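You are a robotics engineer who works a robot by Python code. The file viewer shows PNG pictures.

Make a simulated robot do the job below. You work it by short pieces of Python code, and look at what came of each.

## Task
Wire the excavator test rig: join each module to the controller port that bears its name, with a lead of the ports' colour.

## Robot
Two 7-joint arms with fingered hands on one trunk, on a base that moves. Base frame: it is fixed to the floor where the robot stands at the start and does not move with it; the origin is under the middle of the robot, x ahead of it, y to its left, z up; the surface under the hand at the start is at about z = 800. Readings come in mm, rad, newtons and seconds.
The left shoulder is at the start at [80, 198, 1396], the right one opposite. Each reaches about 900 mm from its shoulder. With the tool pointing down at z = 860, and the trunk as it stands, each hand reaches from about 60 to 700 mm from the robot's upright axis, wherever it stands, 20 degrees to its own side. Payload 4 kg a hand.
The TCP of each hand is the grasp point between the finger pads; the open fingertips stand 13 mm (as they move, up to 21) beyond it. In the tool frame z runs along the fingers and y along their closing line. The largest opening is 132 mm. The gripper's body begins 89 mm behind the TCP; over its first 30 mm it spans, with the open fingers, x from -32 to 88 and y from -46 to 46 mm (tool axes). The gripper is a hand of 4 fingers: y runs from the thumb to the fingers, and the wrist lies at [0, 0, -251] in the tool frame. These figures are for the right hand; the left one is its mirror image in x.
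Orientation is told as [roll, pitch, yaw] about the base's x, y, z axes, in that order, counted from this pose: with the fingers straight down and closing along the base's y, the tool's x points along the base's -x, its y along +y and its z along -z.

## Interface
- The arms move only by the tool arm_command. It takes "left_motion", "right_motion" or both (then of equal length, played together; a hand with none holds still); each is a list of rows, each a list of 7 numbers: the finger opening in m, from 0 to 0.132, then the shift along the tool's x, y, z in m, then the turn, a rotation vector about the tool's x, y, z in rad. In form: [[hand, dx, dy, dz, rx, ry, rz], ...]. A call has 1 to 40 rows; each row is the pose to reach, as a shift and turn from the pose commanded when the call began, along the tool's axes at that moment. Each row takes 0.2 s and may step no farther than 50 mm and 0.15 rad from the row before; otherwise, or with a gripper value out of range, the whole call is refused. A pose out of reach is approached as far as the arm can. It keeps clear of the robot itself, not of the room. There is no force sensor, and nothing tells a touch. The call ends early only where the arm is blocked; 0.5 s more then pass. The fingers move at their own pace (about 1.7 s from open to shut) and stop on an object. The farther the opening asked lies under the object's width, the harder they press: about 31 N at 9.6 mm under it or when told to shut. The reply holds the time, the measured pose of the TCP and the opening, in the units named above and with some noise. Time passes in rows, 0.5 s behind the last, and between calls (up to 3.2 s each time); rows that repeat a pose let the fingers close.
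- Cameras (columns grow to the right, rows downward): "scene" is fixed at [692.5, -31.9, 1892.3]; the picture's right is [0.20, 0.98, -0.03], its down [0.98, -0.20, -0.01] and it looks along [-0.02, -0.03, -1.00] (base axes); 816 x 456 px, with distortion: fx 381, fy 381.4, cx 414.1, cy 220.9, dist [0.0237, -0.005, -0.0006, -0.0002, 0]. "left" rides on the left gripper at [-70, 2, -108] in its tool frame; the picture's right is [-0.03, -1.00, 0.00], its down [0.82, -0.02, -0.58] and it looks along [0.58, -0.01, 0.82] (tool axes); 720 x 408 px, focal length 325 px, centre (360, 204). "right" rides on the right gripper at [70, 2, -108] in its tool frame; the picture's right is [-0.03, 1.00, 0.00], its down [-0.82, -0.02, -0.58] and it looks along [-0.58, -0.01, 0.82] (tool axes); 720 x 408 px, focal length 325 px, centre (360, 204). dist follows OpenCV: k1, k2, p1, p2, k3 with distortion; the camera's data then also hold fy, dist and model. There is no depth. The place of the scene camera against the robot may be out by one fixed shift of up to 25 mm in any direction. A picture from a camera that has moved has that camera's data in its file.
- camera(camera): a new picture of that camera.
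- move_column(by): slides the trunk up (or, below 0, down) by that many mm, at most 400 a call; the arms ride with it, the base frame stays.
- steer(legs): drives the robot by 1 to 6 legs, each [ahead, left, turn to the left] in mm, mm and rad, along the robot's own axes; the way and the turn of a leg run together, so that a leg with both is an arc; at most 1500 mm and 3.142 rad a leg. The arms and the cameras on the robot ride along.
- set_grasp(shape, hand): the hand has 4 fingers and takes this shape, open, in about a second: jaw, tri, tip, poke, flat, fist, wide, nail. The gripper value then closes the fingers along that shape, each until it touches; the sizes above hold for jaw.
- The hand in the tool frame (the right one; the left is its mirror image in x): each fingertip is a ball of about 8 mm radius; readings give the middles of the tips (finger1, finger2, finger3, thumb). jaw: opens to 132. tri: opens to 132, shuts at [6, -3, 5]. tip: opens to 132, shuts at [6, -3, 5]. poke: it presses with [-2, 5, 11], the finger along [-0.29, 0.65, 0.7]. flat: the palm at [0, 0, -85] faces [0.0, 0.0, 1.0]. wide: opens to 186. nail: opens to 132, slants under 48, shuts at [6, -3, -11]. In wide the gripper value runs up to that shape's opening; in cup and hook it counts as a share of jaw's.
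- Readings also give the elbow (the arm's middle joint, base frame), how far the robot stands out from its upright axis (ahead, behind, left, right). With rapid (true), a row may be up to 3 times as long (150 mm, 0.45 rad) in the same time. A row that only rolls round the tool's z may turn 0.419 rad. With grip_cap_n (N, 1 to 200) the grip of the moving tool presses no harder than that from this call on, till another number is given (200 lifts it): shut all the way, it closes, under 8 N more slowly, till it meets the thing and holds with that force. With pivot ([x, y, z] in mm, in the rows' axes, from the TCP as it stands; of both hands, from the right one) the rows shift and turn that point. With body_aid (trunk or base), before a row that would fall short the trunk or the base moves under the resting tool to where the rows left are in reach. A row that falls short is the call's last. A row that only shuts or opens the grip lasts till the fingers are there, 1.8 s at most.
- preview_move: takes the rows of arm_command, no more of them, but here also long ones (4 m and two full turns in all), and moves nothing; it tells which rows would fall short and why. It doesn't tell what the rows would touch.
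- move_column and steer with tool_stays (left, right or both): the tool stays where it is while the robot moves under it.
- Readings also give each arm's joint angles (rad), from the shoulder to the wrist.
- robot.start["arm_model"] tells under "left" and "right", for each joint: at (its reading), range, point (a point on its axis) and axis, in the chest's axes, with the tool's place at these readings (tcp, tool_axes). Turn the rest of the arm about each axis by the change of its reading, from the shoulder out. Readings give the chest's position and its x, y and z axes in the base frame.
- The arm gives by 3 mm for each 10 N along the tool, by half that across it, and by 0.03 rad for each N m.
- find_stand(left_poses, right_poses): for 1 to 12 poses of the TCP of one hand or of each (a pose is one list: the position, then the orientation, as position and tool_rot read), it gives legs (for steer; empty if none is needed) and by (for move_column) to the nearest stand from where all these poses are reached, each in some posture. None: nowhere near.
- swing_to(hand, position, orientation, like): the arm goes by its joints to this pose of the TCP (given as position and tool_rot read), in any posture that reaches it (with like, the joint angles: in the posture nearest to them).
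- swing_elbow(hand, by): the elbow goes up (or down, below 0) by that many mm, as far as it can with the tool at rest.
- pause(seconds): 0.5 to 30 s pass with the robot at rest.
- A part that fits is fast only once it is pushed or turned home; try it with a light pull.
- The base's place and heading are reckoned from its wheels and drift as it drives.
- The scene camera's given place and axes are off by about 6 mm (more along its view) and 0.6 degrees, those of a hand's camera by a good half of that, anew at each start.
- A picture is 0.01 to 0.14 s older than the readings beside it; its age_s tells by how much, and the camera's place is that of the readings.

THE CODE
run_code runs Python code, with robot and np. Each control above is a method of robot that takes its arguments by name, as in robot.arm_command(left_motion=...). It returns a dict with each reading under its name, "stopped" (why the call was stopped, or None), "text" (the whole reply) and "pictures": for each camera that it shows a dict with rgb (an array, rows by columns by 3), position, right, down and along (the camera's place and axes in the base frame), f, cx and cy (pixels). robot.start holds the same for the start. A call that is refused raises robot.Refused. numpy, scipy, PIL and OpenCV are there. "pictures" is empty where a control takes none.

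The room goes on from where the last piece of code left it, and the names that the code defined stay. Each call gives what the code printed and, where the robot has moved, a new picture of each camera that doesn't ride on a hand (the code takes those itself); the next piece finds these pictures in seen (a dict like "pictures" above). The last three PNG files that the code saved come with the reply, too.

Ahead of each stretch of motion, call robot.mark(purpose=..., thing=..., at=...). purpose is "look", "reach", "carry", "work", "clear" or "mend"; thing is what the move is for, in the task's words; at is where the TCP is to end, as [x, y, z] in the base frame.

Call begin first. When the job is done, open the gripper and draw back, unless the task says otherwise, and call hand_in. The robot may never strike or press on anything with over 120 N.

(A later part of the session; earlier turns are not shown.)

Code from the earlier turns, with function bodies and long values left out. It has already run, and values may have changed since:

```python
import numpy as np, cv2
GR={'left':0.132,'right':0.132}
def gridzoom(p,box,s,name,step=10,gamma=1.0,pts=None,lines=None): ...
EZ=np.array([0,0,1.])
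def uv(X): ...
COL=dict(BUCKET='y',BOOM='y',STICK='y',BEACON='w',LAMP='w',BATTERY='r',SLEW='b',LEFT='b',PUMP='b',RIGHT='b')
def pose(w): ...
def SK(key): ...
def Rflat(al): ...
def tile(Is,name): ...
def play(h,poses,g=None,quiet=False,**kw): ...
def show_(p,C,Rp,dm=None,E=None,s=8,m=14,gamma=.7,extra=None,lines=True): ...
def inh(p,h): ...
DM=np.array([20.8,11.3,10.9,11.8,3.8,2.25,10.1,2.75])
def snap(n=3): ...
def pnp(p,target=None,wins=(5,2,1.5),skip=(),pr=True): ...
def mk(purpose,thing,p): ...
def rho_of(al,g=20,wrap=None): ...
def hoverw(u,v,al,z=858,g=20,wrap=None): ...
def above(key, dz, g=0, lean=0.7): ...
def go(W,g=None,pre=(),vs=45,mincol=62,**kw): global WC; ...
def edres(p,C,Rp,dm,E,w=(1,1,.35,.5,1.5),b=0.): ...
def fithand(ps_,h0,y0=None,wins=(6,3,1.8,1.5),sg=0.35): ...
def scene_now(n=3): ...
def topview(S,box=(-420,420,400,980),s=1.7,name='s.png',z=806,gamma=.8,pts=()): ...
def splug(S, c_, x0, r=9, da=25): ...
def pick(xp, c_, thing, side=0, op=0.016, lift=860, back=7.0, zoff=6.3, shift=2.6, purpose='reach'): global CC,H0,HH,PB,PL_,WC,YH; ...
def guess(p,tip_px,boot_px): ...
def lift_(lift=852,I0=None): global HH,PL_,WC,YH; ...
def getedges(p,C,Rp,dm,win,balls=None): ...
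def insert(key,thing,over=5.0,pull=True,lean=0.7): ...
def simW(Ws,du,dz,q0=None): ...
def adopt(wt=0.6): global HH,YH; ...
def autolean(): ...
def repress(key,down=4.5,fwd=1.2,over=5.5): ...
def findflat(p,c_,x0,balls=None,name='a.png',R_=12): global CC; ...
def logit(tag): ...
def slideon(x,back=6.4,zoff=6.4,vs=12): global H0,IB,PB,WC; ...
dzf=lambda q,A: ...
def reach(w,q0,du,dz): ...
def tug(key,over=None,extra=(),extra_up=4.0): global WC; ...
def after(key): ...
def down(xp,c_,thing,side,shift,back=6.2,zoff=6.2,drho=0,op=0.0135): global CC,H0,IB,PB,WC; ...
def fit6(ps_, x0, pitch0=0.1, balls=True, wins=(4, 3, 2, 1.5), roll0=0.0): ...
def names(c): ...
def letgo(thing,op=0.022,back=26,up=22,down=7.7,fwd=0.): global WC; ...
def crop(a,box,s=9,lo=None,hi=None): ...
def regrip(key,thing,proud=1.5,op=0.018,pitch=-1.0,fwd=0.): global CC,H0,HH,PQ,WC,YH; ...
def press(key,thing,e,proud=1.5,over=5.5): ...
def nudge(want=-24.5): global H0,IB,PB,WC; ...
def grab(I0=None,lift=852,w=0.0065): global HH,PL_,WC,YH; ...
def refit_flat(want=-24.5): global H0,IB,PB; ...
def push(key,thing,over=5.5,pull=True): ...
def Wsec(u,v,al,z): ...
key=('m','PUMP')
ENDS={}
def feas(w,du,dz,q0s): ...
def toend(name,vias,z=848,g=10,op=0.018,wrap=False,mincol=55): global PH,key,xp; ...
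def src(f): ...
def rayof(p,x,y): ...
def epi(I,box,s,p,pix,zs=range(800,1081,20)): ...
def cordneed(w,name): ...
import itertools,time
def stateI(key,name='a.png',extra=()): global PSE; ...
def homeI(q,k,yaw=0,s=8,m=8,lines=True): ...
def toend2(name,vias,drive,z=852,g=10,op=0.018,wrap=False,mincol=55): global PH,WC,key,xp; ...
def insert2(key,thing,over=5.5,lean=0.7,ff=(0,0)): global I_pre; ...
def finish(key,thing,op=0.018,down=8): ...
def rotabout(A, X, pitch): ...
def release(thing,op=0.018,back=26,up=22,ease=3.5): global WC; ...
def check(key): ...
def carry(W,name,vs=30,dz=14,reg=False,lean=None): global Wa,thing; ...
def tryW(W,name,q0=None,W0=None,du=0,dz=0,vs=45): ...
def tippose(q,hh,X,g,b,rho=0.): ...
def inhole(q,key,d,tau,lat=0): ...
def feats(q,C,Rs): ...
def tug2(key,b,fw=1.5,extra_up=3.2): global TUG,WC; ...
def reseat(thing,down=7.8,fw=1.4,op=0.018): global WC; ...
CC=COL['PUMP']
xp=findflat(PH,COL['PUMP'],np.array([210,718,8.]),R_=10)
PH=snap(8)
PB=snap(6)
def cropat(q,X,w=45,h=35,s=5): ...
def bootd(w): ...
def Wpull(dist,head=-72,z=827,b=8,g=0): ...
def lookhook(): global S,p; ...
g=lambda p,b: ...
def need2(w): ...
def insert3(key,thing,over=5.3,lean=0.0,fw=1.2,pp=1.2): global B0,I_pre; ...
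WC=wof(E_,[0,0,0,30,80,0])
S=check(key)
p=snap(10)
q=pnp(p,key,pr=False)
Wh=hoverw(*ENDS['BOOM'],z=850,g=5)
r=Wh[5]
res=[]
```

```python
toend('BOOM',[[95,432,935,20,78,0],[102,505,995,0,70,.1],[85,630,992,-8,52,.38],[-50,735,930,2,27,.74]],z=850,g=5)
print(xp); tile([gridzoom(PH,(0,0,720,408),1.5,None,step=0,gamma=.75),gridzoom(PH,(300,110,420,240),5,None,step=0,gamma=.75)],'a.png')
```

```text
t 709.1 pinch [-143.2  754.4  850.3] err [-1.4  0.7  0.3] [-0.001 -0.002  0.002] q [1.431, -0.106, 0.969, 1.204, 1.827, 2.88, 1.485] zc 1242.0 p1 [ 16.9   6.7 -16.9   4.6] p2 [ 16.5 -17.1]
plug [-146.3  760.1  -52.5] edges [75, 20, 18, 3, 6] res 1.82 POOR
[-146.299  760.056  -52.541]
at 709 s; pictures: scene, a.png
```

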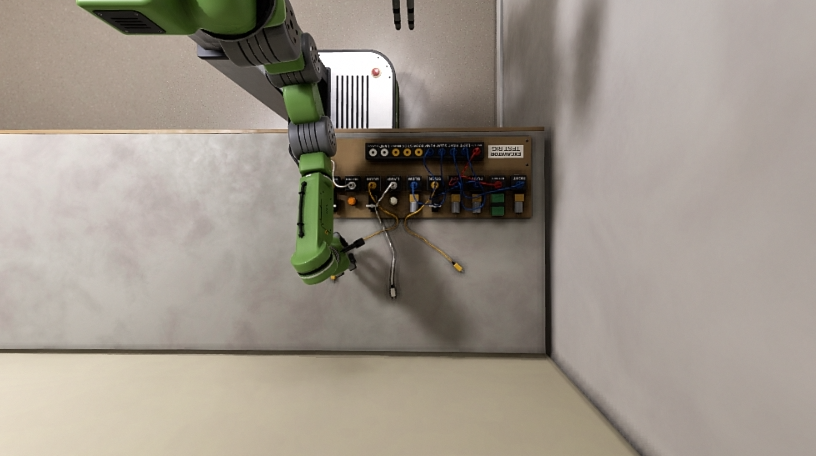

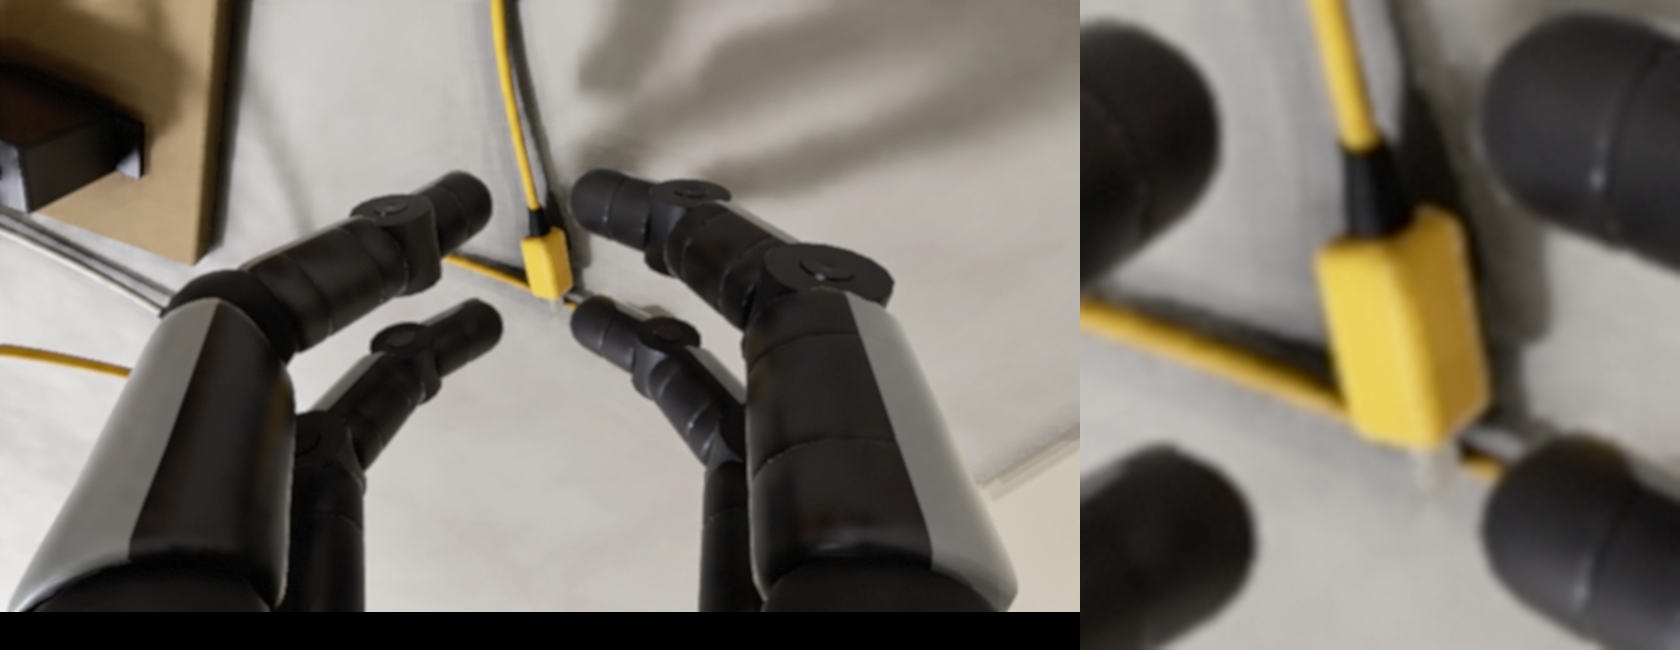

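```python
def multifit(P,x0,c,pits=(0,.15),rolls=(-.7,-.35,0,.35,.7),wins=(6,4,3,2,1.5)):
    global CC
    CC=c; best=[]
    for pit in pits:
        for r0 in rolls:
            try:
                y,(C,Rp),E=fit6([P],np.array(x0,float),pitch0=pit,roll0=r0,wins=wins); E=E[0]; res=edres(P,C,Rp,DM,E,w=(1,1,.5,.7,1),b=y[6]); best.append((np.abs(res).mean()-len(E[0])*.004,y,C,Rp,E))
            except Exception as ex: pass
    best.sort(key=lambda t:t[0]); pT,RT=P['tool']
    for b_ in best[:4]: print(round(b_[0],2),b_[1][:3].round(1),np.degrees(b_[1][3:5]).round(1),b_[1][5:].round(1),uv(b_[2]).round(1),len(b_[4][0]),'in tool',(RT.T@(b_[2]-pT)).round(1))
    return best
PH=snap(8); best=multifit(PH,xp,COL['BOOM'],pits=(-.1,.05))
tile([show_(PH,b_[2],b_[3],None,b_[4],s=8,m=10) for b_ in best[:3]],'a.png')
```

```text
-0.16 [-145.6  759.8  -53.1] [ 1.4 36.9] [0.1 1.3] [-145.6  759.8  808.8] 94 in tool [-22.5   3.6  46.5]
-0.16 [-145.6  759.8  -53.1] [ 1.4 37. ] [0.  1.4] [-145.6  759.8  808.8] 93 in tool [-22.5   3.6  46.5]
-0.16 [-145.6  759.8  -53.1] [ 1.4 37. ] [0.  1.4] [-145.6  759.8  808.8] 93 in tool [-22.6   3.6  46.6]
-0.16 [-145.6  759.8  -52.9] [ 1.2 36.6] [0.1 1.3] [-145.6  759.8  808.8] 92 in tool [-22.5   3.6  46.6]
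at 709 s; pictures: a.png
```

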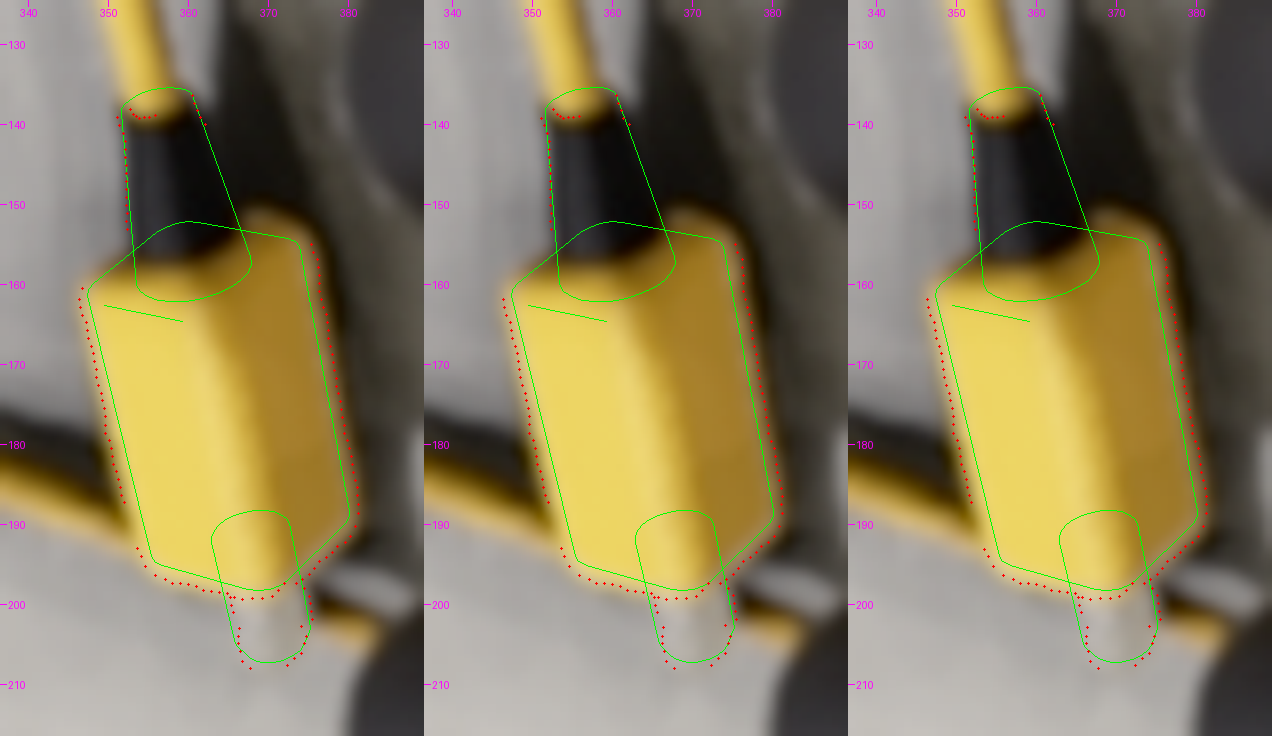

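```python
def lower_to(C,al,g,z=808.3,back=5.2,op=0.02,thing_=''):
    global WC,PB
    a=Rflat(al)[:,0]; pT,RT=PH['tool']; off=uv(PH['cmd'][0]-pT)*.6; pn=uv(C-a*back); rho=rho_of(al,g,False); rho+=360*round((WC[5]-rho)/360)
    W3=np.r_[pn[:2]+off[:2],z,g,0,rho]; W2=W3.copy(); W2[2]=828
    mk('reach',thing_,pose(W3)[0]); go([W2,W3],op,vs=16,mincol=55); PB=snap(6)
_,y,C,Rp,E=best[0]; lower_to(C,y[2],5,thing_='free end of the BOOM lead')
best=multifit(PB,y[:3],COL['BOOM'],pits=(0,),wins=(7,5,3,2,1.5)); b_=best[0]
tile([show_(PB,b_[2],b_[3],None,b_[4],s=7,m=14),gridzoom(PB,(150,0,600,300),2.4,None,step=0,gamma=.7)],'a.png')
```

```text
t 710.1 pinch [-143.4  756.5  809.7] err [-2.7  0.3  1.4] [ 0.002 -0.002  0.002] q [1.435, -0.044, 0.735, 1.323, 1.995, 2.697, 1.487] zc 1242.0 p1 [ 17.8   5.2 -18.    4.5] p2 [ 17. -18.]
-0.19 [-146.7  758.8  -52.9] [  2.2 -47. ] [-1.   1.6] [-146.7  758.8  808. ] 109 in tool [-22.   -0.1   6.8]
-0.19 [-146.6  758.8  -53. ] [  2.2 -47. ] [-1.   1.6] [-146.6  758.8  808. ] 108 in tool [-21.9  -0.1   6.7]
-0.17 [-146.2  758.5  -53.2] [ 3. 40.] [-0.2  1.5] [-146.2  758.5  808.8] 107 in tool [-21.4  -0.1   5.9]
-0.17 [-146.1  758.4  -53.3] [ 3.2 39.4] [-0.1  1.5] [-146.1  758.4  809. ] 107 in tool [-21.3  -0.    5.7]
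at 710 s; pictures: scene, a.png
```

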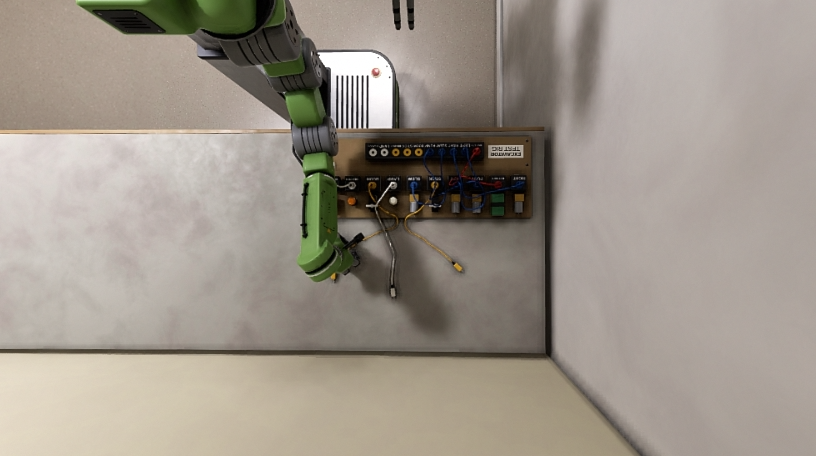

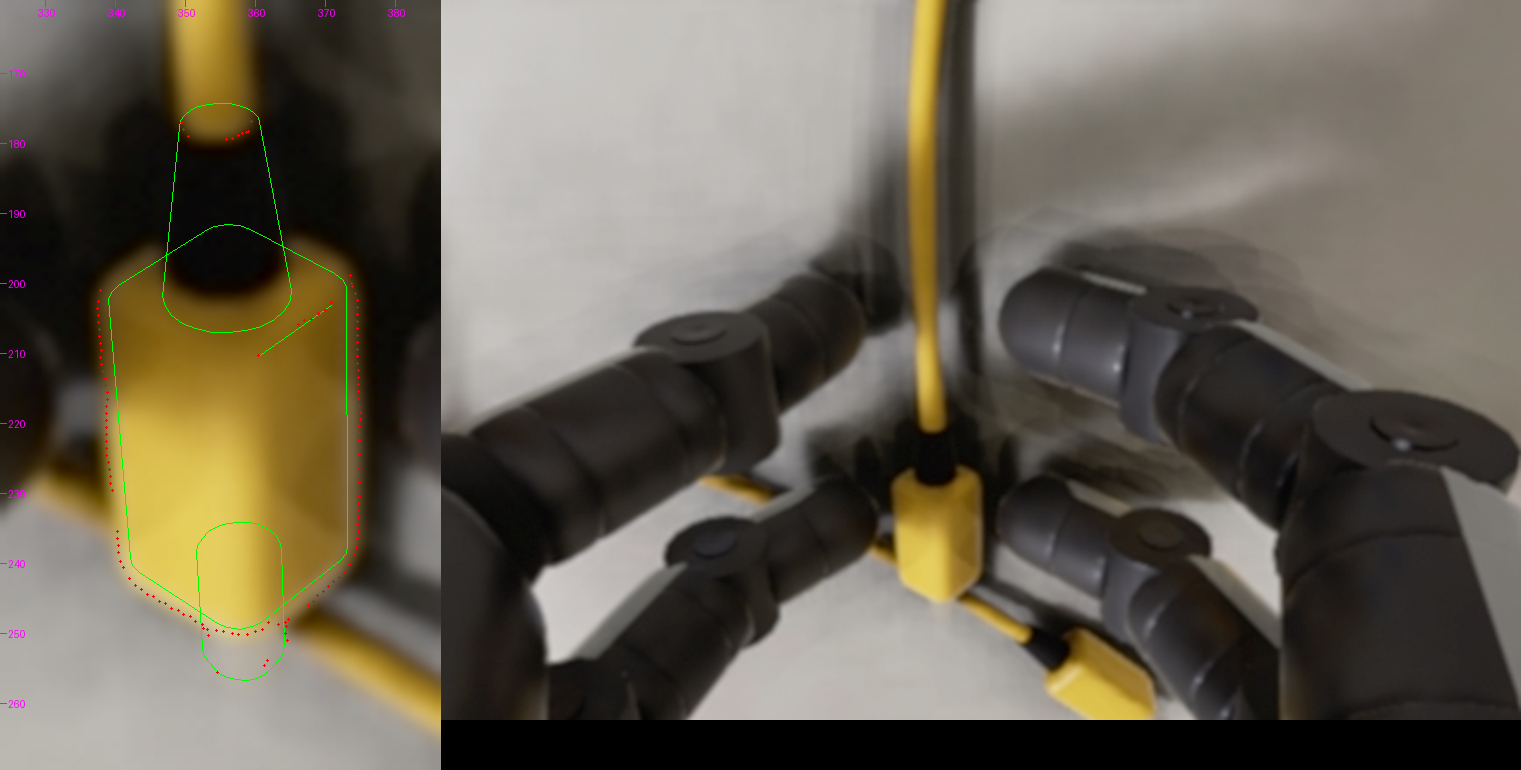

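```python
a=uv(Rflat(-53)[:,0]); W4=WC.copy(); W4[:2]-=a[:2]*1.7; A=pose(W4)
play('right',[A,A,A,A],[0.017,0.0065,0.0065,0.002],grip_cap_n=12); WC=W4
PB=snap(6); best=multifit(PB,best[0][1][:3],COL['BOOM'],pits=(0,),wins=(7,5,3,2,1.5)); b_=best[0]
tile([show_(PB,b_[2],b_[3],None,b_[4],s=7,m=14),gridzoom(PB,(150,0,600,300),2.4,None,step=0,gamma=.7)],'a.png')
```

```text
t 712.1 pinch [-141.1  754.9  808.5] err [-1.8 -0.3  0.1] [-0.003 -0.005  0.005] q [1.431, -0.047, 0.733, 1.328, 1.995, 2.695, 1.492] zc 1242.0 p1 [ 12.6   4.5 -10.5   2.7] p2 [ 4.7 -8.3]
0.03 [-144.1  757.9  -51.9] [  4.9 -83.9] [0.5 1.4] [-144.1  757.9  808.4] 53 in tool [-22.2   0.7   5.1]
0.04 [-144.1  758.1  -53.2] [1.3 4.7] [1.3 1. ] [-144.1  758.1  808.4] 53 in tool [-22.3   0.8   5.2]
0.05 [-144.1  758.1  -53.2] [1.3 4.7] [1.3 1. ] [-144.1  758.1  808.4] 53 in tool [-22.3   0.8   5.2]
0.05 [-144.1  758.1  -53.2] [1.4 4.6] [1.3 1. ] [-144.1  758.1  808.4] 53 in tool [-22.3   0.8   5.2]
at 712 s; pictures: scene, a.png
```

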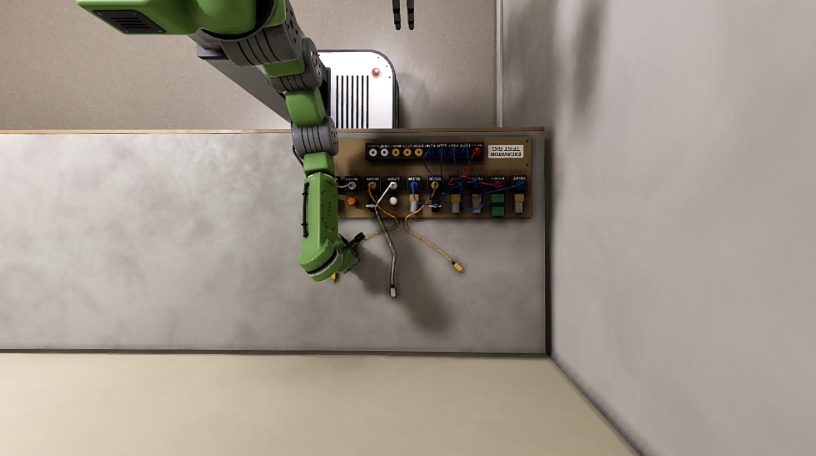

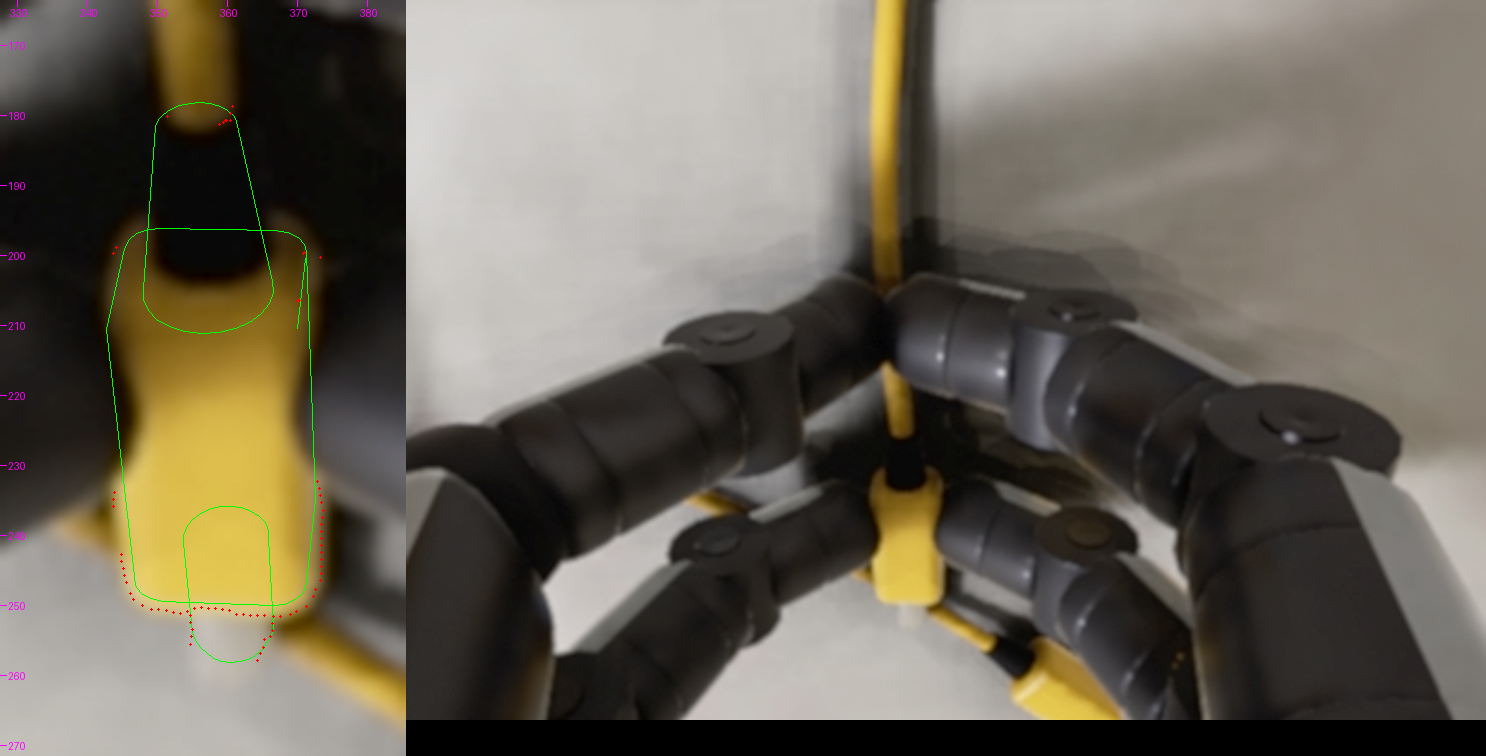

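```python
thing='BOOM lead to the controller port BOOM'; mk('carry',thing,SK(key)+EZ*30); H0=np.array([-23.0,0.5,6.0,0,0,0])
W=[[-136,751,850,5,3,-236],[-122,738,925,4,20,-222],[-128,722,1005,4,42,-196]]; print(tryW(W,'BOOM'))
go(W,0.002,vs=24,mincol=55,grip_cap_n=12)
S=scene_now(10); I1=topview(S,(-200,120,500,880),2.4,None,z=830,gamma=.6); p=snap(6)
y,hh,E=fithand([p],H0,np.array([0,0,0,0,.02,0.]),wins=(5,3,2,1.5)); print(y[:3].round(2),np.degrees(y[3:]).round(1),[len(e) for e in E]); YH=y.copy(); HH=hh.copy()
tile([I1,show_(p,*inh(p,hh),None,E,s=6,m=12),gridzoom(p,(200,0,620,300),1.6,None,step=0,gamma=.75)],'a.png')
```

```text
(np.int64(0), 113, 950, 9, array([ 1.33, -0.49,  0.86,  2.19,  2.18,  2.31,  1.1 ]), 263)
t 714.8 pinch [-127.5  721.6 1005.7] err [ 0.4 -0.4  0.7] [ 0.001 -0.002 -0.002] q [1.335, -0.485, 0.841, 2.203, 2.176, 2.313, 1.089] zc 1241.3 p1 [11.8  4.2 -9.6  4. ] p2 [ 5.3 -7.6]
[0.27 0.64 0.26] [-0.7  0.9 -0.3] [54, 32, 25, 1, 6]
at 715 s; pictures: scene, a.png
```

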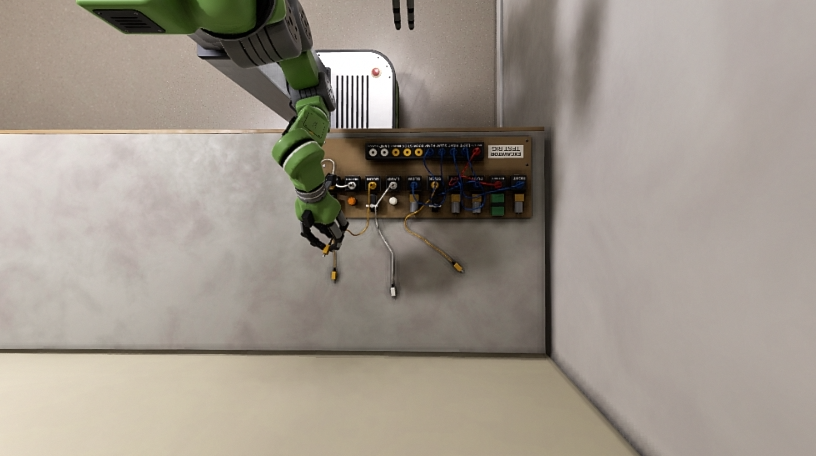

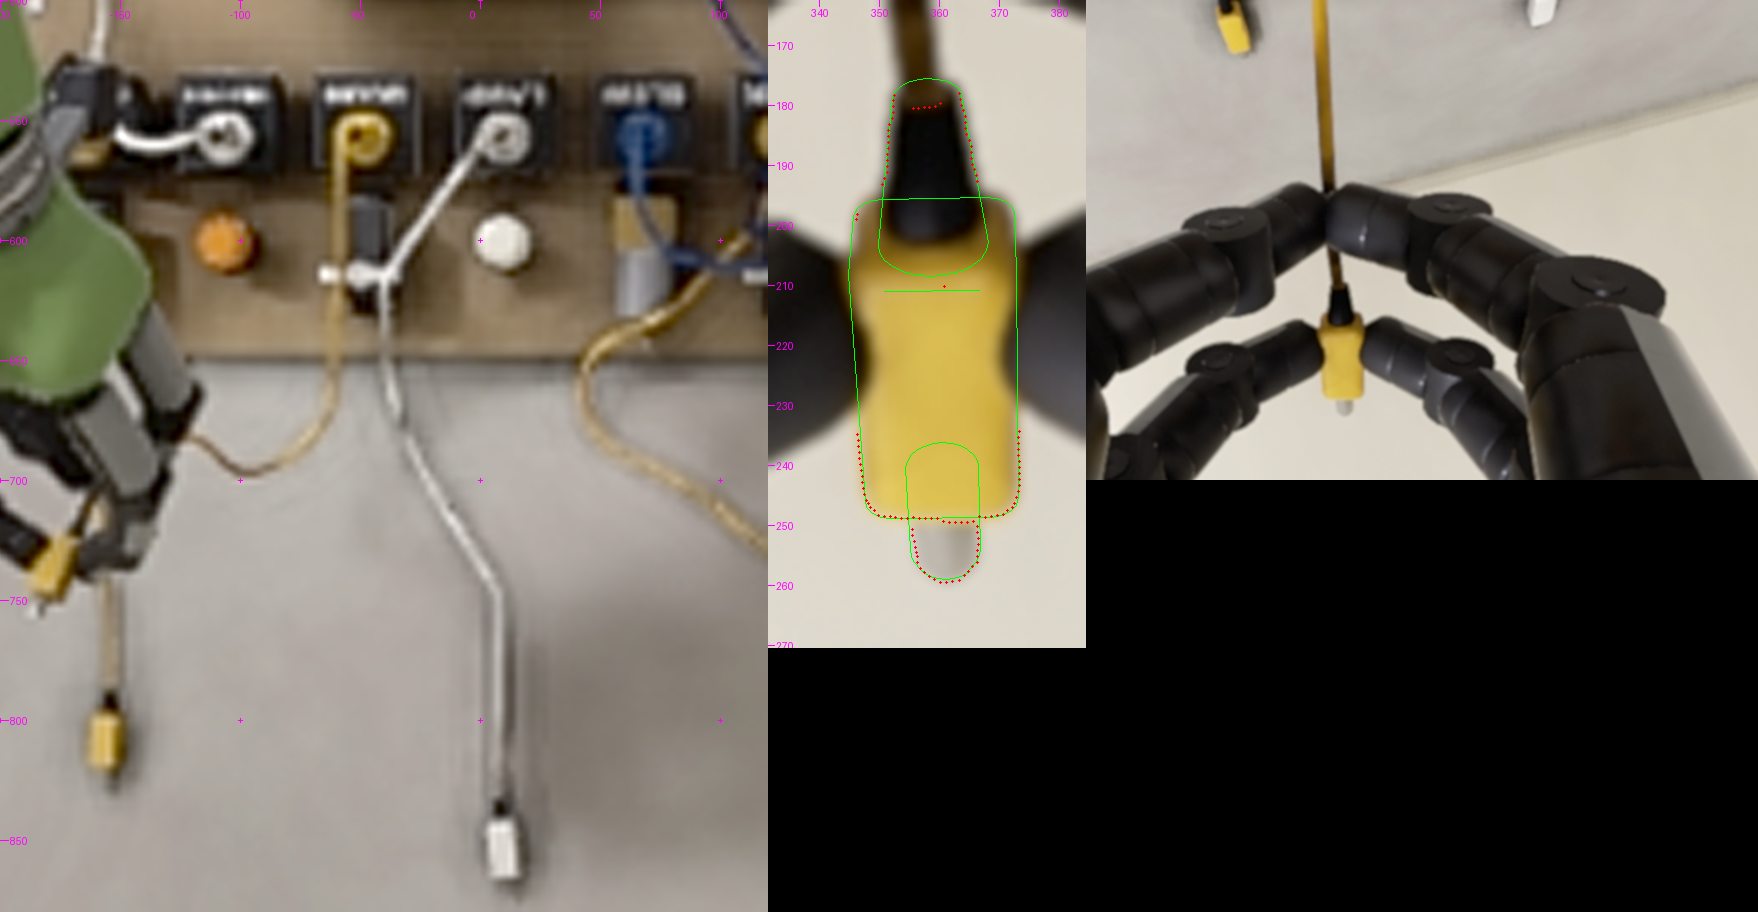

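```python
Wa=above(key,14,g=30,lean=autolean()); tail=[[Wa[0]+2,Wa[1]+3,950,30,Wa[4]-1,0],[Wa[0],Wa[1],905,30,Wa[4],0],Wa]; res=[]
for g1,b1,u2,g2,b2,u3,g3 in itertools.product((6,20),(60,72),(50,85),(4,18),(72,84),(100,125),(12,24)):
    W=[[-60,728,1050,g1,b1,-162],[u2,680,1045,g2,b2,-105],[u3,570,1003,g3,84,-35]]
    t=tryW(W+tail,'BOOM'); res.append((t[1],t[0],t[5],t[2],t[3],W))
for x in sorted(res,key=lambda x:-x[0])[:14]: print(x)
```

```text
(81, np.int64(2), 295, 912, 30, [[-60, 728, 1050, 20, 72, -162], [85, 680, 1045, 4, 84, -105], [125, 570, 1003, 12, 84, -35]])
(77, np.int64(2), 295, 915, 30, [[-60, 728, 1050, 20, 72, -162], [85, 680, 1045, 18, 84, -105], [125, 570, 1003, 12, 84, -35]])
(75, np.int64(2), 295, 914, 30, [[-60, 728, 1050, 20, 72, -162], [50, 680, 1045, 4, 84, -105], [125, 570, 1003, 12, 84, -35]])
(74, np.int64(2), 295, 919, 30, [[-60, 728, 1050, 20, 72, -162], [50, 680, 1045, 4, 72, -105], [125, 570, 1003, 12, 84, -35]])
(74, np.int64(2), 284, 914, 30, [[-60, 728, 1050, 20, 72, -162], [50, 680, 1045, 4, 84, -105], [100, 570, 1003, 12, 84, -35]])
(74, np.int64(2), 295, 918, 30, [[-60, 728, 1050, 20, 72, -162], [85, 680, 1045, 4, 72, -105], [125, 570, 1003, 12, 84, -35]])
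(74, np.int64(2), 284, 911, 30, [[-60, 728, 1050, 20, 72, -162], [85, 680, 1045, 4, 84, -105], [100, 570, 1003, 12, 84, -35]])
(72, np.int64(0), 295, 918, 29, [[-60, 728, 1050, 6, 72, -162], [85, 680, 1045, 4, 84, -105], [125, 570, 1003, 12, 84, -35]])
(72, np.int64(0), 295, 918, 30, [[-60, 728, 1050, 20, 60, -162], [85, 680, 1045, 4, 84, -105], [125, 570, 1003, 12, 84, -35]])
(72, np.int64(2), 295, 918, 30, [[-60, 728, 1050, 20, 72, -162], [85, 680, 1045, 18, 72, -105], [125, 570, 1003, 12, 84, -35]])
(71, np.int64(2), 293, 915, 30, [[-60, 728, 1050, 20, 72, -162], [85, 680, 1045, 18, 84, -105], [100, 570, 1003, 12, 84, -35]])
(69, np.int64(2), 295, 918, 30, [[-60, 728, 1050, 20, 72, -162], [50, 680, 1045, 18, 72, -105], [125, 570, 1003, 12, 84, -35]])
(67, np.int64(0), 295, 921, 29, [[-60, 728, 1050, 6, 72, -162], [50, 680, 1045, 4, 84, -105], [125, 570, 1003, 12, 84, -35]])
(67, np.int64(0), 295, 920, 30, [[-60, 728, 1050, 20, 60, -162], [50, 680, 1045, 4, 84, -105], [125, 570, 1003, 12, 84, -35]])
at 715 s; pictures: none, as the robot has not moved
```

```python
e=carry([[-60,728,1055,6,70,-162],[80,680,1050,5,83,-105],[122,570,1012,13,84,-35]],'BOOM')
```

```text
0 67 920 [277, 286, 301, 288, 260, 250] [ 82.553 463.048 871.953  30.     89.081   0.   ]
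t 721.4 pinch [ 79.5 464.3 871.4] err [-3.1  1.1 -0.6] [-0.001  0.007 -0.001] q [-0.569, -0.789, 0.464, 1.808, 0.937, 1.972, -0.562] zc 1241.7 p1 [11.8  4.2 -9.6  4. ] p2 [ 3.6 -6.3]
pnp d [ 1.58  0.91 -0.08] rot [ 0.     0.004 -0.001] {'mBOOM': (40, np.float64(-0.06)), 'mSTICK': (30, np.float64(0.07)), 'mBATTERY': (21, np.float64(-0.1)), 'cSTICK': (48, np.float64(-0.11)), 'cBOOM': (48, np.float64(-0.12)), 'cPUMP': (18, np.float64(-0.1))} med 0.10
refit [0.46 0.42 0.31] [-0.1  1.8 -0.5] tip moves [ 0.21 -0.15  0.41]
tip-socket [-1.44  2.14 13.31] axis [-0.2  0.3]
at 721 s; pictures: scene, a.png
```

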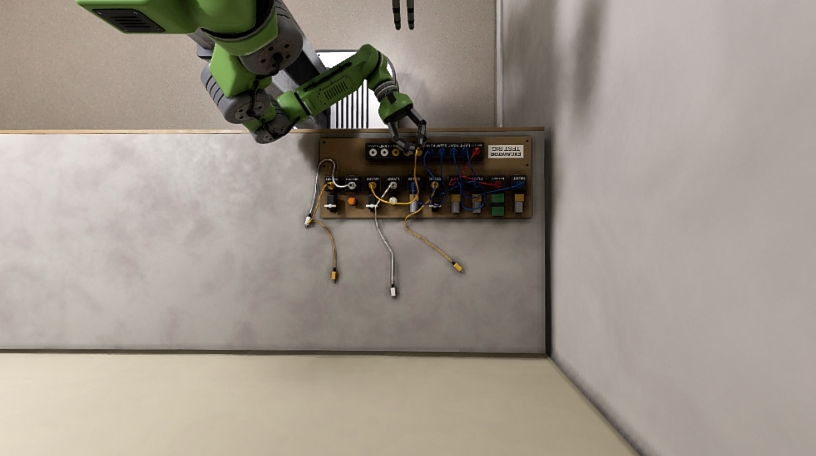

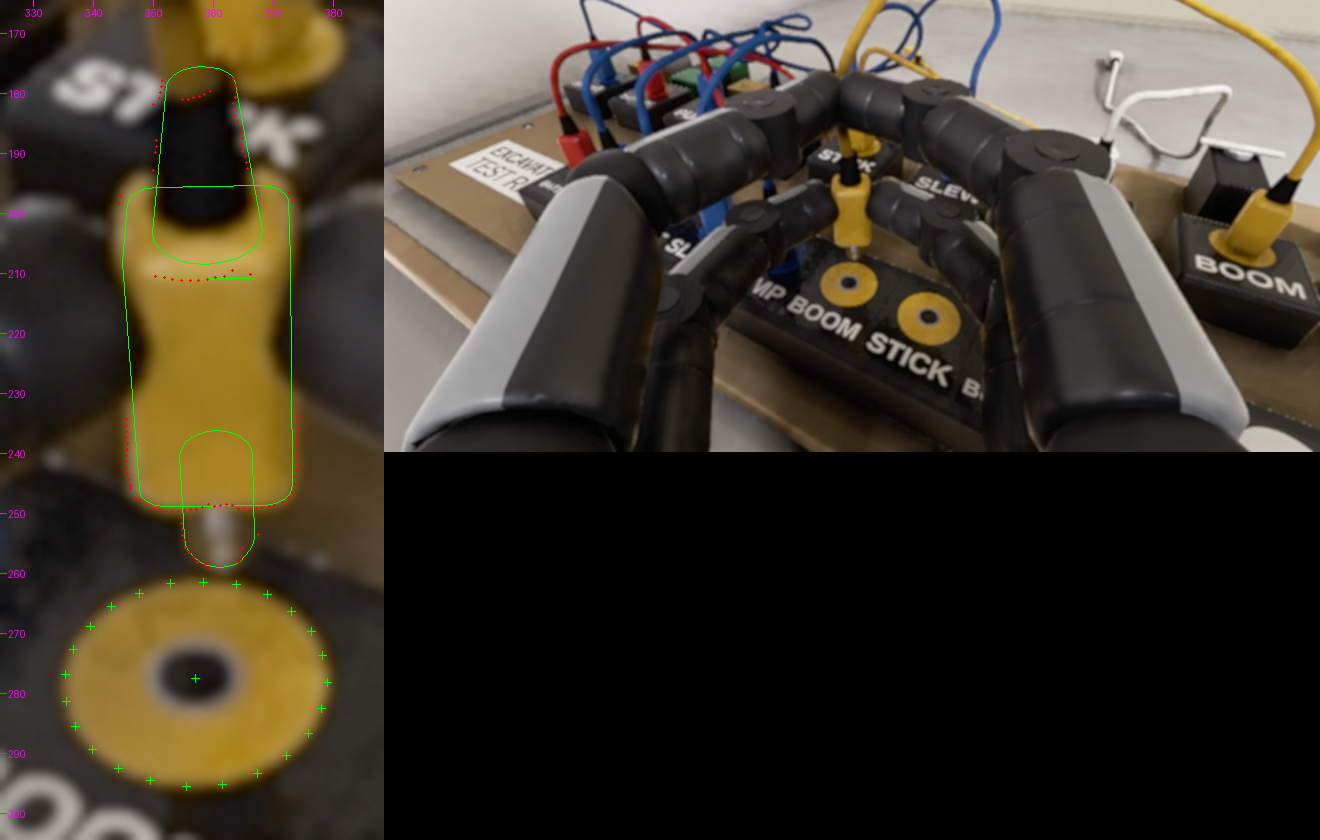

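```python
adopt(0.5); co=insert3(key,thing,over=5.3,lean=0.5,fw=0.7,pp=1.2)
```

```text
t 722.2 pinch [ 82.2 461.7 858.9] err [-1.6  0.4 -2.2] [-0.     0.004 -0.   ] q [-0.579, -0.775, 0.457, 1.791, 0.955, 1.981, -0.545] zc 1241.7 p1 [11.8  4.2 -9.6  4. ] p2 [ 3.6 -6.3]
pnp d [0.08 0.39 2.24] rot [ 0.001  0.005 -0.001] {'mBOOM': (40, np.float64(-0.06)), 'mLAMP': (19, np.float64(-0.08)), 'mBATTERY': (21, np.float64(-0.1)), 'cBEACON': (19, np.float64(-0.12)), 'cSTICK': (34, np.float64(-0.09)), 'cBOOM': (40, np.float64(-0.1)), 'cSLEW': (22, np.float64(-0.1)), 'cBATTERY': (14, np.float64(-0.02))} med 0.10
tip-socket [-0.07 -1.46  3.19] axis [-0.3 -0.7]
t 724.2 pinch [ 82.  462.6 847.5] err [-2.2 -0.7  3.9] [-0.002  0.006 -0.   ] q [-0.567, -0.785, 0.489, 1.742, 0.986, 1.96, -0.504] zc 1242.6 p1 [11.8  4.2 -9.5  4.4] p2 [ 3.1 -4.7]
tip if no slip [-0.3  -1.21 -9.04] centre off [-0.05 -0.69 -0.14] pinch off [ 0.17 -2.16 16.14]  boot -0.22 front 1.45
at 724 s; pictures: scene, a.png
```

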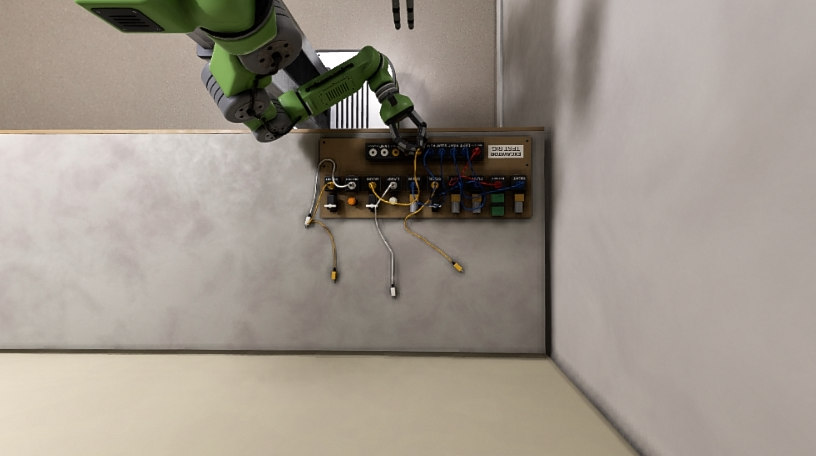

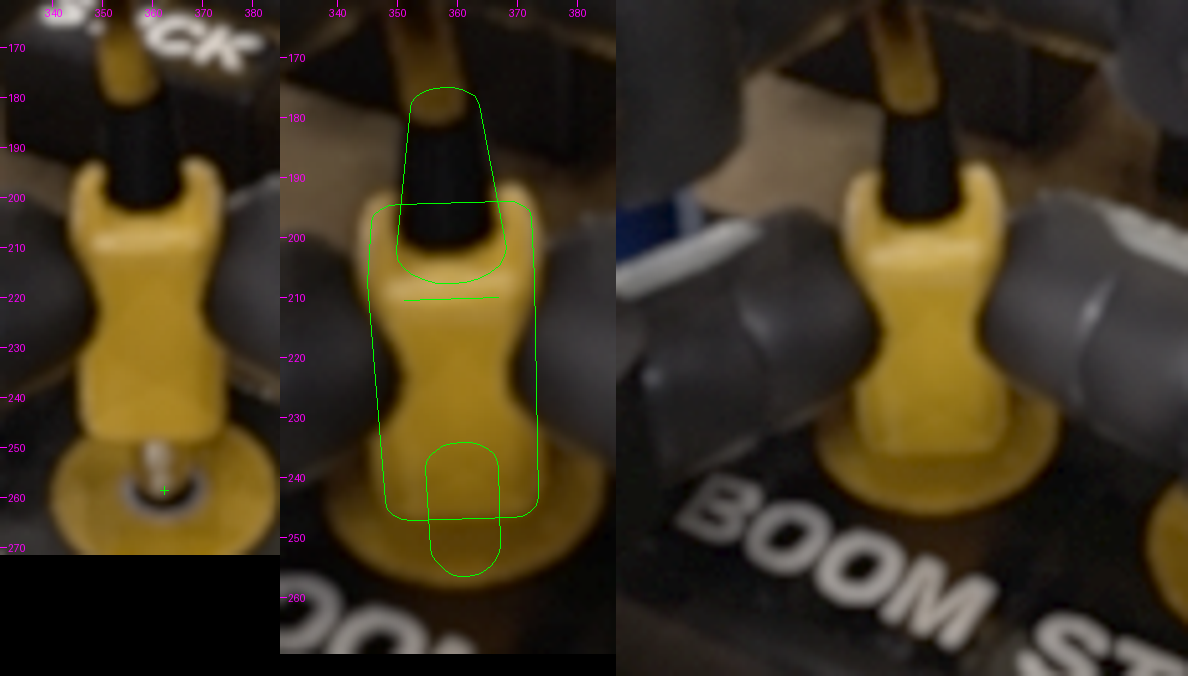

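```python
def finish2(key,thing,fw=0.7):
    g1,rise=tug2(key,B0,fw=fw)
    if g1>-0.9 or rise>2.4: raise RuntimeError('check the hold')
    reseat(thing,fw=fw); return check(key)
S=finish2(key,thing,0.7)
```

```text
t 725.3 pinch [ 81.8 461.4 849.3] err [-1.9 -1.1 -2.7] [-0.    -0.005 -0.004] q [-0.571, -0.796, 0.497, 1.756, 0.993, 1.965, -0.522] zc 1243.5 p1 [ 11.8   4.2 -10.1   5.3] p2 [ 3.9 -4.4]
push gave 5.3, pull gives -1.4, hand rose 1.8
t 728.2 pinch [ 68.9 440.5 868.9] err [-1.9  0.3 -0.6] [-0.004  0.001 -0.003] q [-0.716, -0.833, 0.555, 1.803, 0.894, 2.189, -0.702] zc 1242.1 p1 [ 17.3   4.2 -16.7   4.6] p2 [ 16.6 -16.8]
free plug: boot 0.58 front 2.15
at 728 s; pictures: scene, a.png, s.png
```

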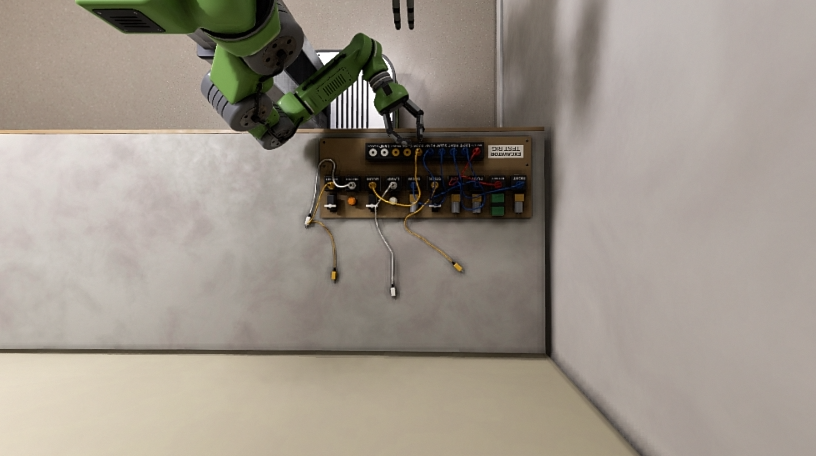

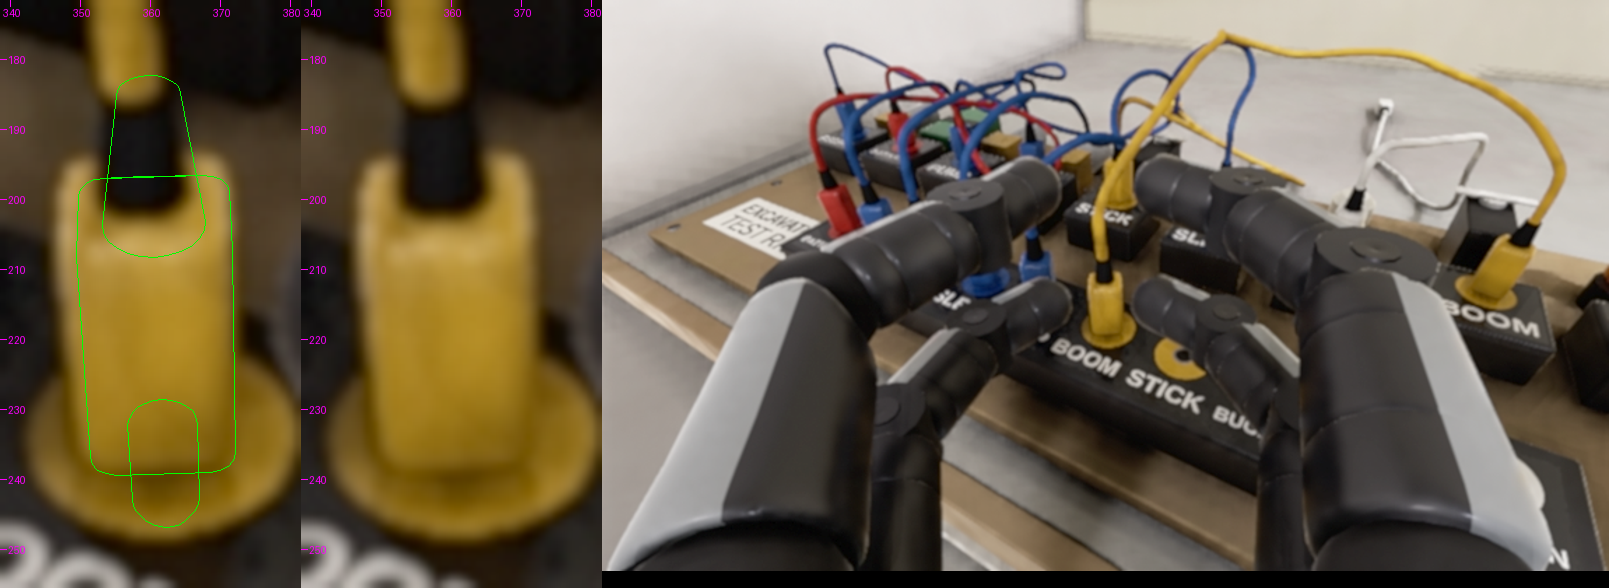

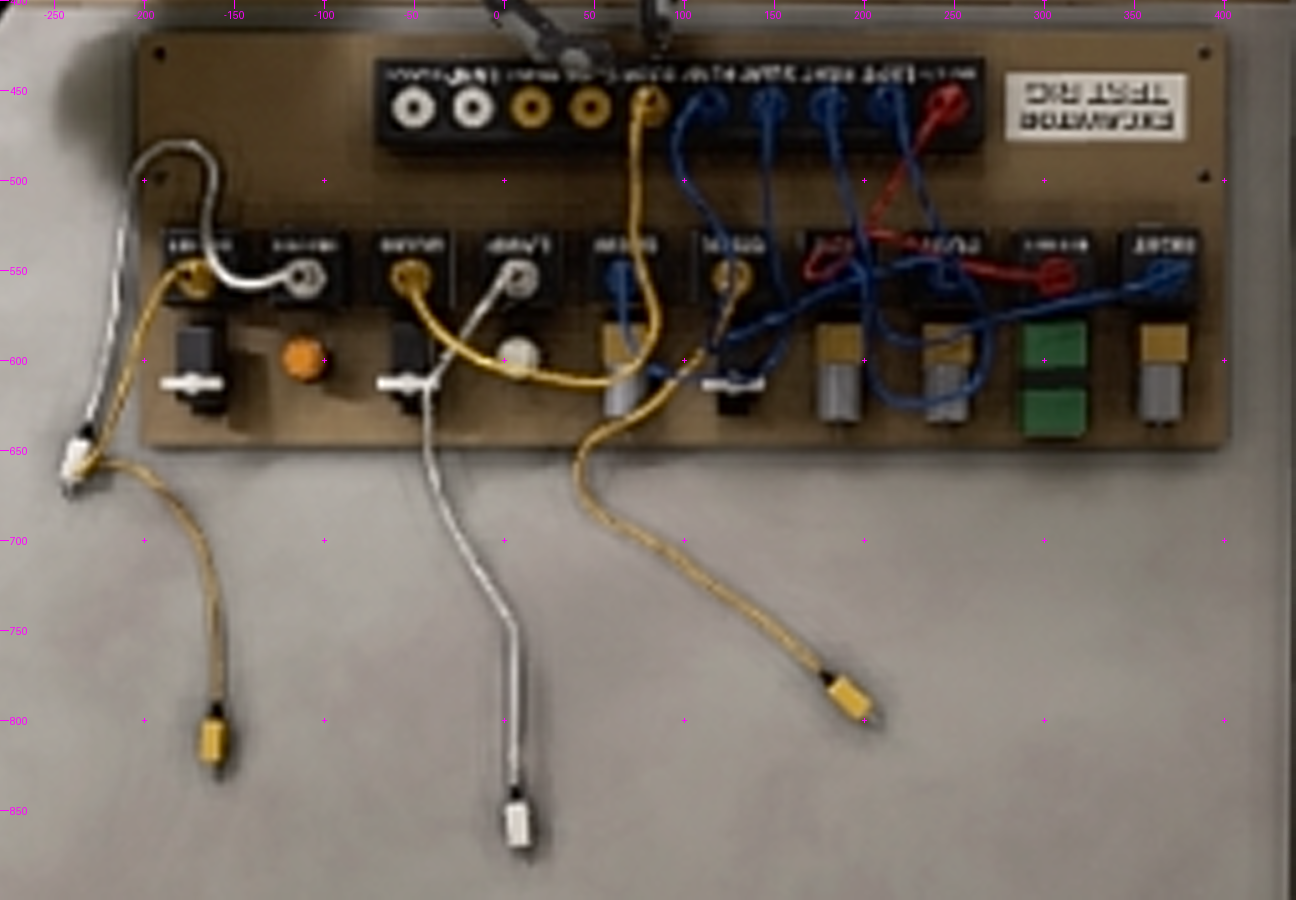

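```python
ENDS['STICK']=splug(S,COL['STICK'],np.array([192,787,46.]),8,15); print(ENDS['STICK'])
toend('STICK',[[72,436,940,22,82,0],[105,497,1005,8,72,.1],[145,615,1003,6,48,.4],[178,730,925,10,18,.78]],z=850)
print(xp); tile([gridzoom(PH,(0,0,720,408),1.5,None,step=0,gamma=.75),gridzoom(PH,(300,110,420,240),5,None,step=0,gamma=.75)],'a.png')
```

```text
[191. 787.  46.]
t 733.3 pinch [183.3 782.2 848.7] err [-2.5  0.  -1.2] [0.007 0.004 0.005] q [0.887, 0.768, 0.07, 1.084, 2.159, 2.487, 0.476] zc 1242.7 p1 [ 17.3   4.2 -16.7   4.6] p2 [ 16.6 -16.8]
plug [192.6 786.4  46.8] edges [102, 30, 20, 12, 6] res 0.51 OK
[192.555 786.37   46.848]
at 733 s; pictures: scene, a.png
```

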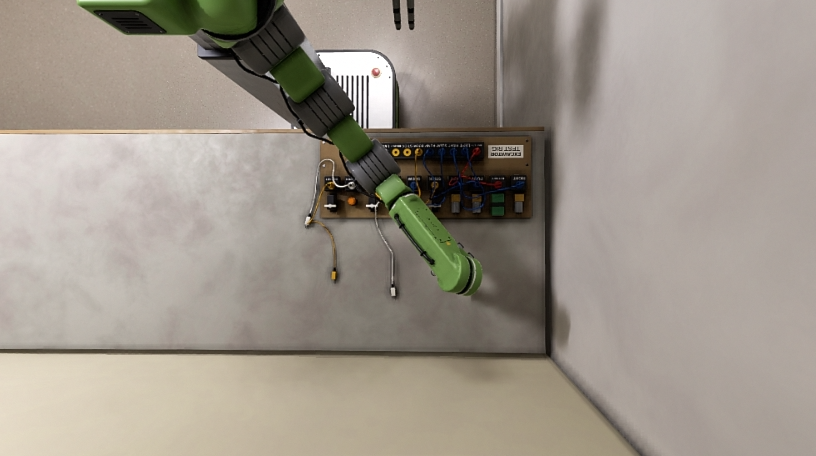

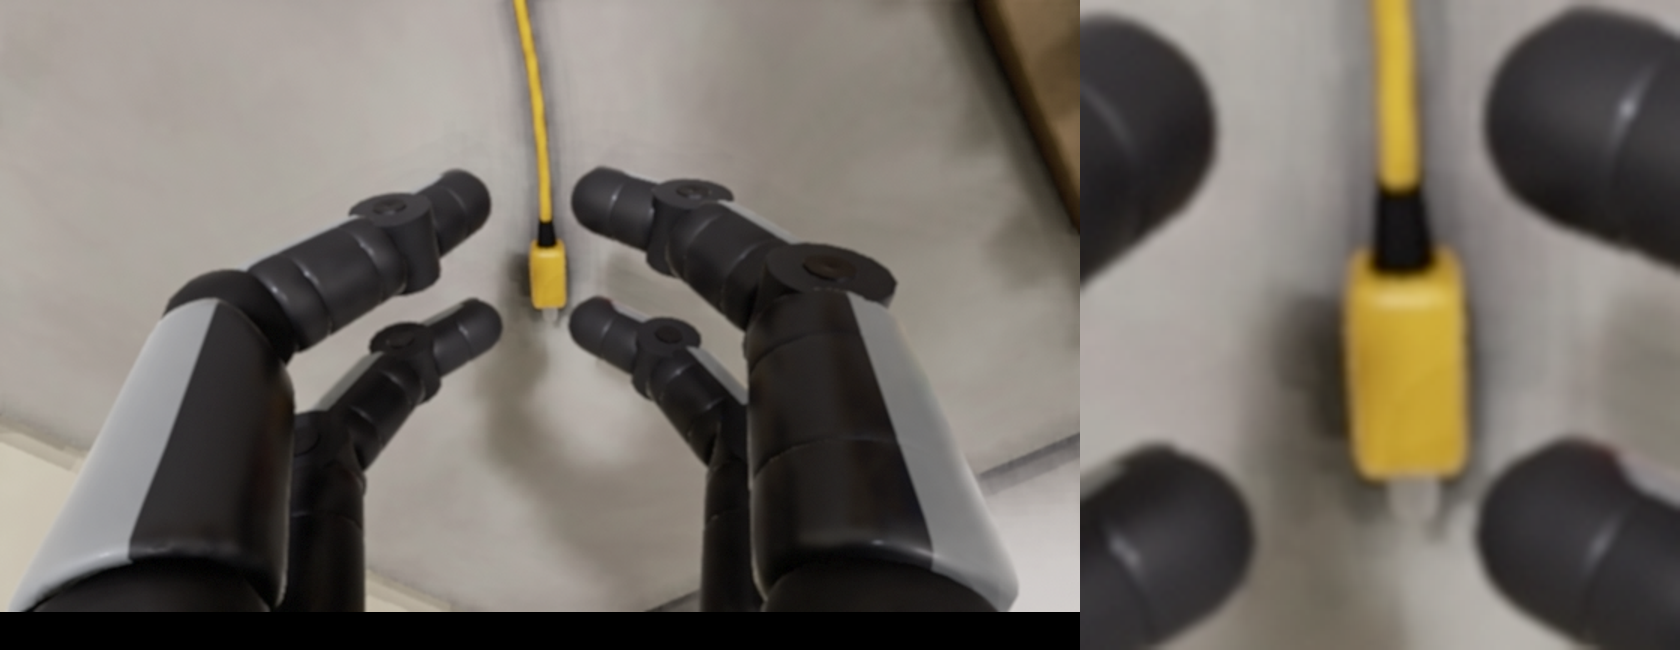

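```python
pick(xp,COL['STICK'],'free end of the STICK lead',side=0,back=5.2,zoff=6.8,lift=845); print(GR,HH[:3])
```

```text
t 734.8 pinch [191.1 785.5 808.6] err [2.3 2.7 0.7] [-0.004 -0.003 -0.003] q [0.885, 0.799, -0.021, 1.025, 2.334, 2.257, 0.621] zc 1242.2 p1 [ 15.5   5.8 -14.6   4.8] p2 [ 15.3 -15.7]
on table [193.9 787.2  47. ] H0 [-21.6   0.5   7.7] 0.0 zfit 7.1
t 737.4 pinch [189.1 784.  844.3] err [ 0.3  1.2 -0.7] [-0.006 -0.001 -0.003] q [0.885, 0.778, 0.056, 1.066, 2.21, 2.436, 0.497] zc 1242.7 p1 [ 11.2   4.5 -10.3   4.4] p2 [ 4.7 -8.2]
in hand [-0.84 -0.62 -0.6 ] [ 0.2  2.7 -0.6] [57, 30, 16, 12, 6]
{'left': 0.132, 'right': 0.002} [-22.346  -0.05    7.263]
at 737 s; pictures: scene, a.png
```

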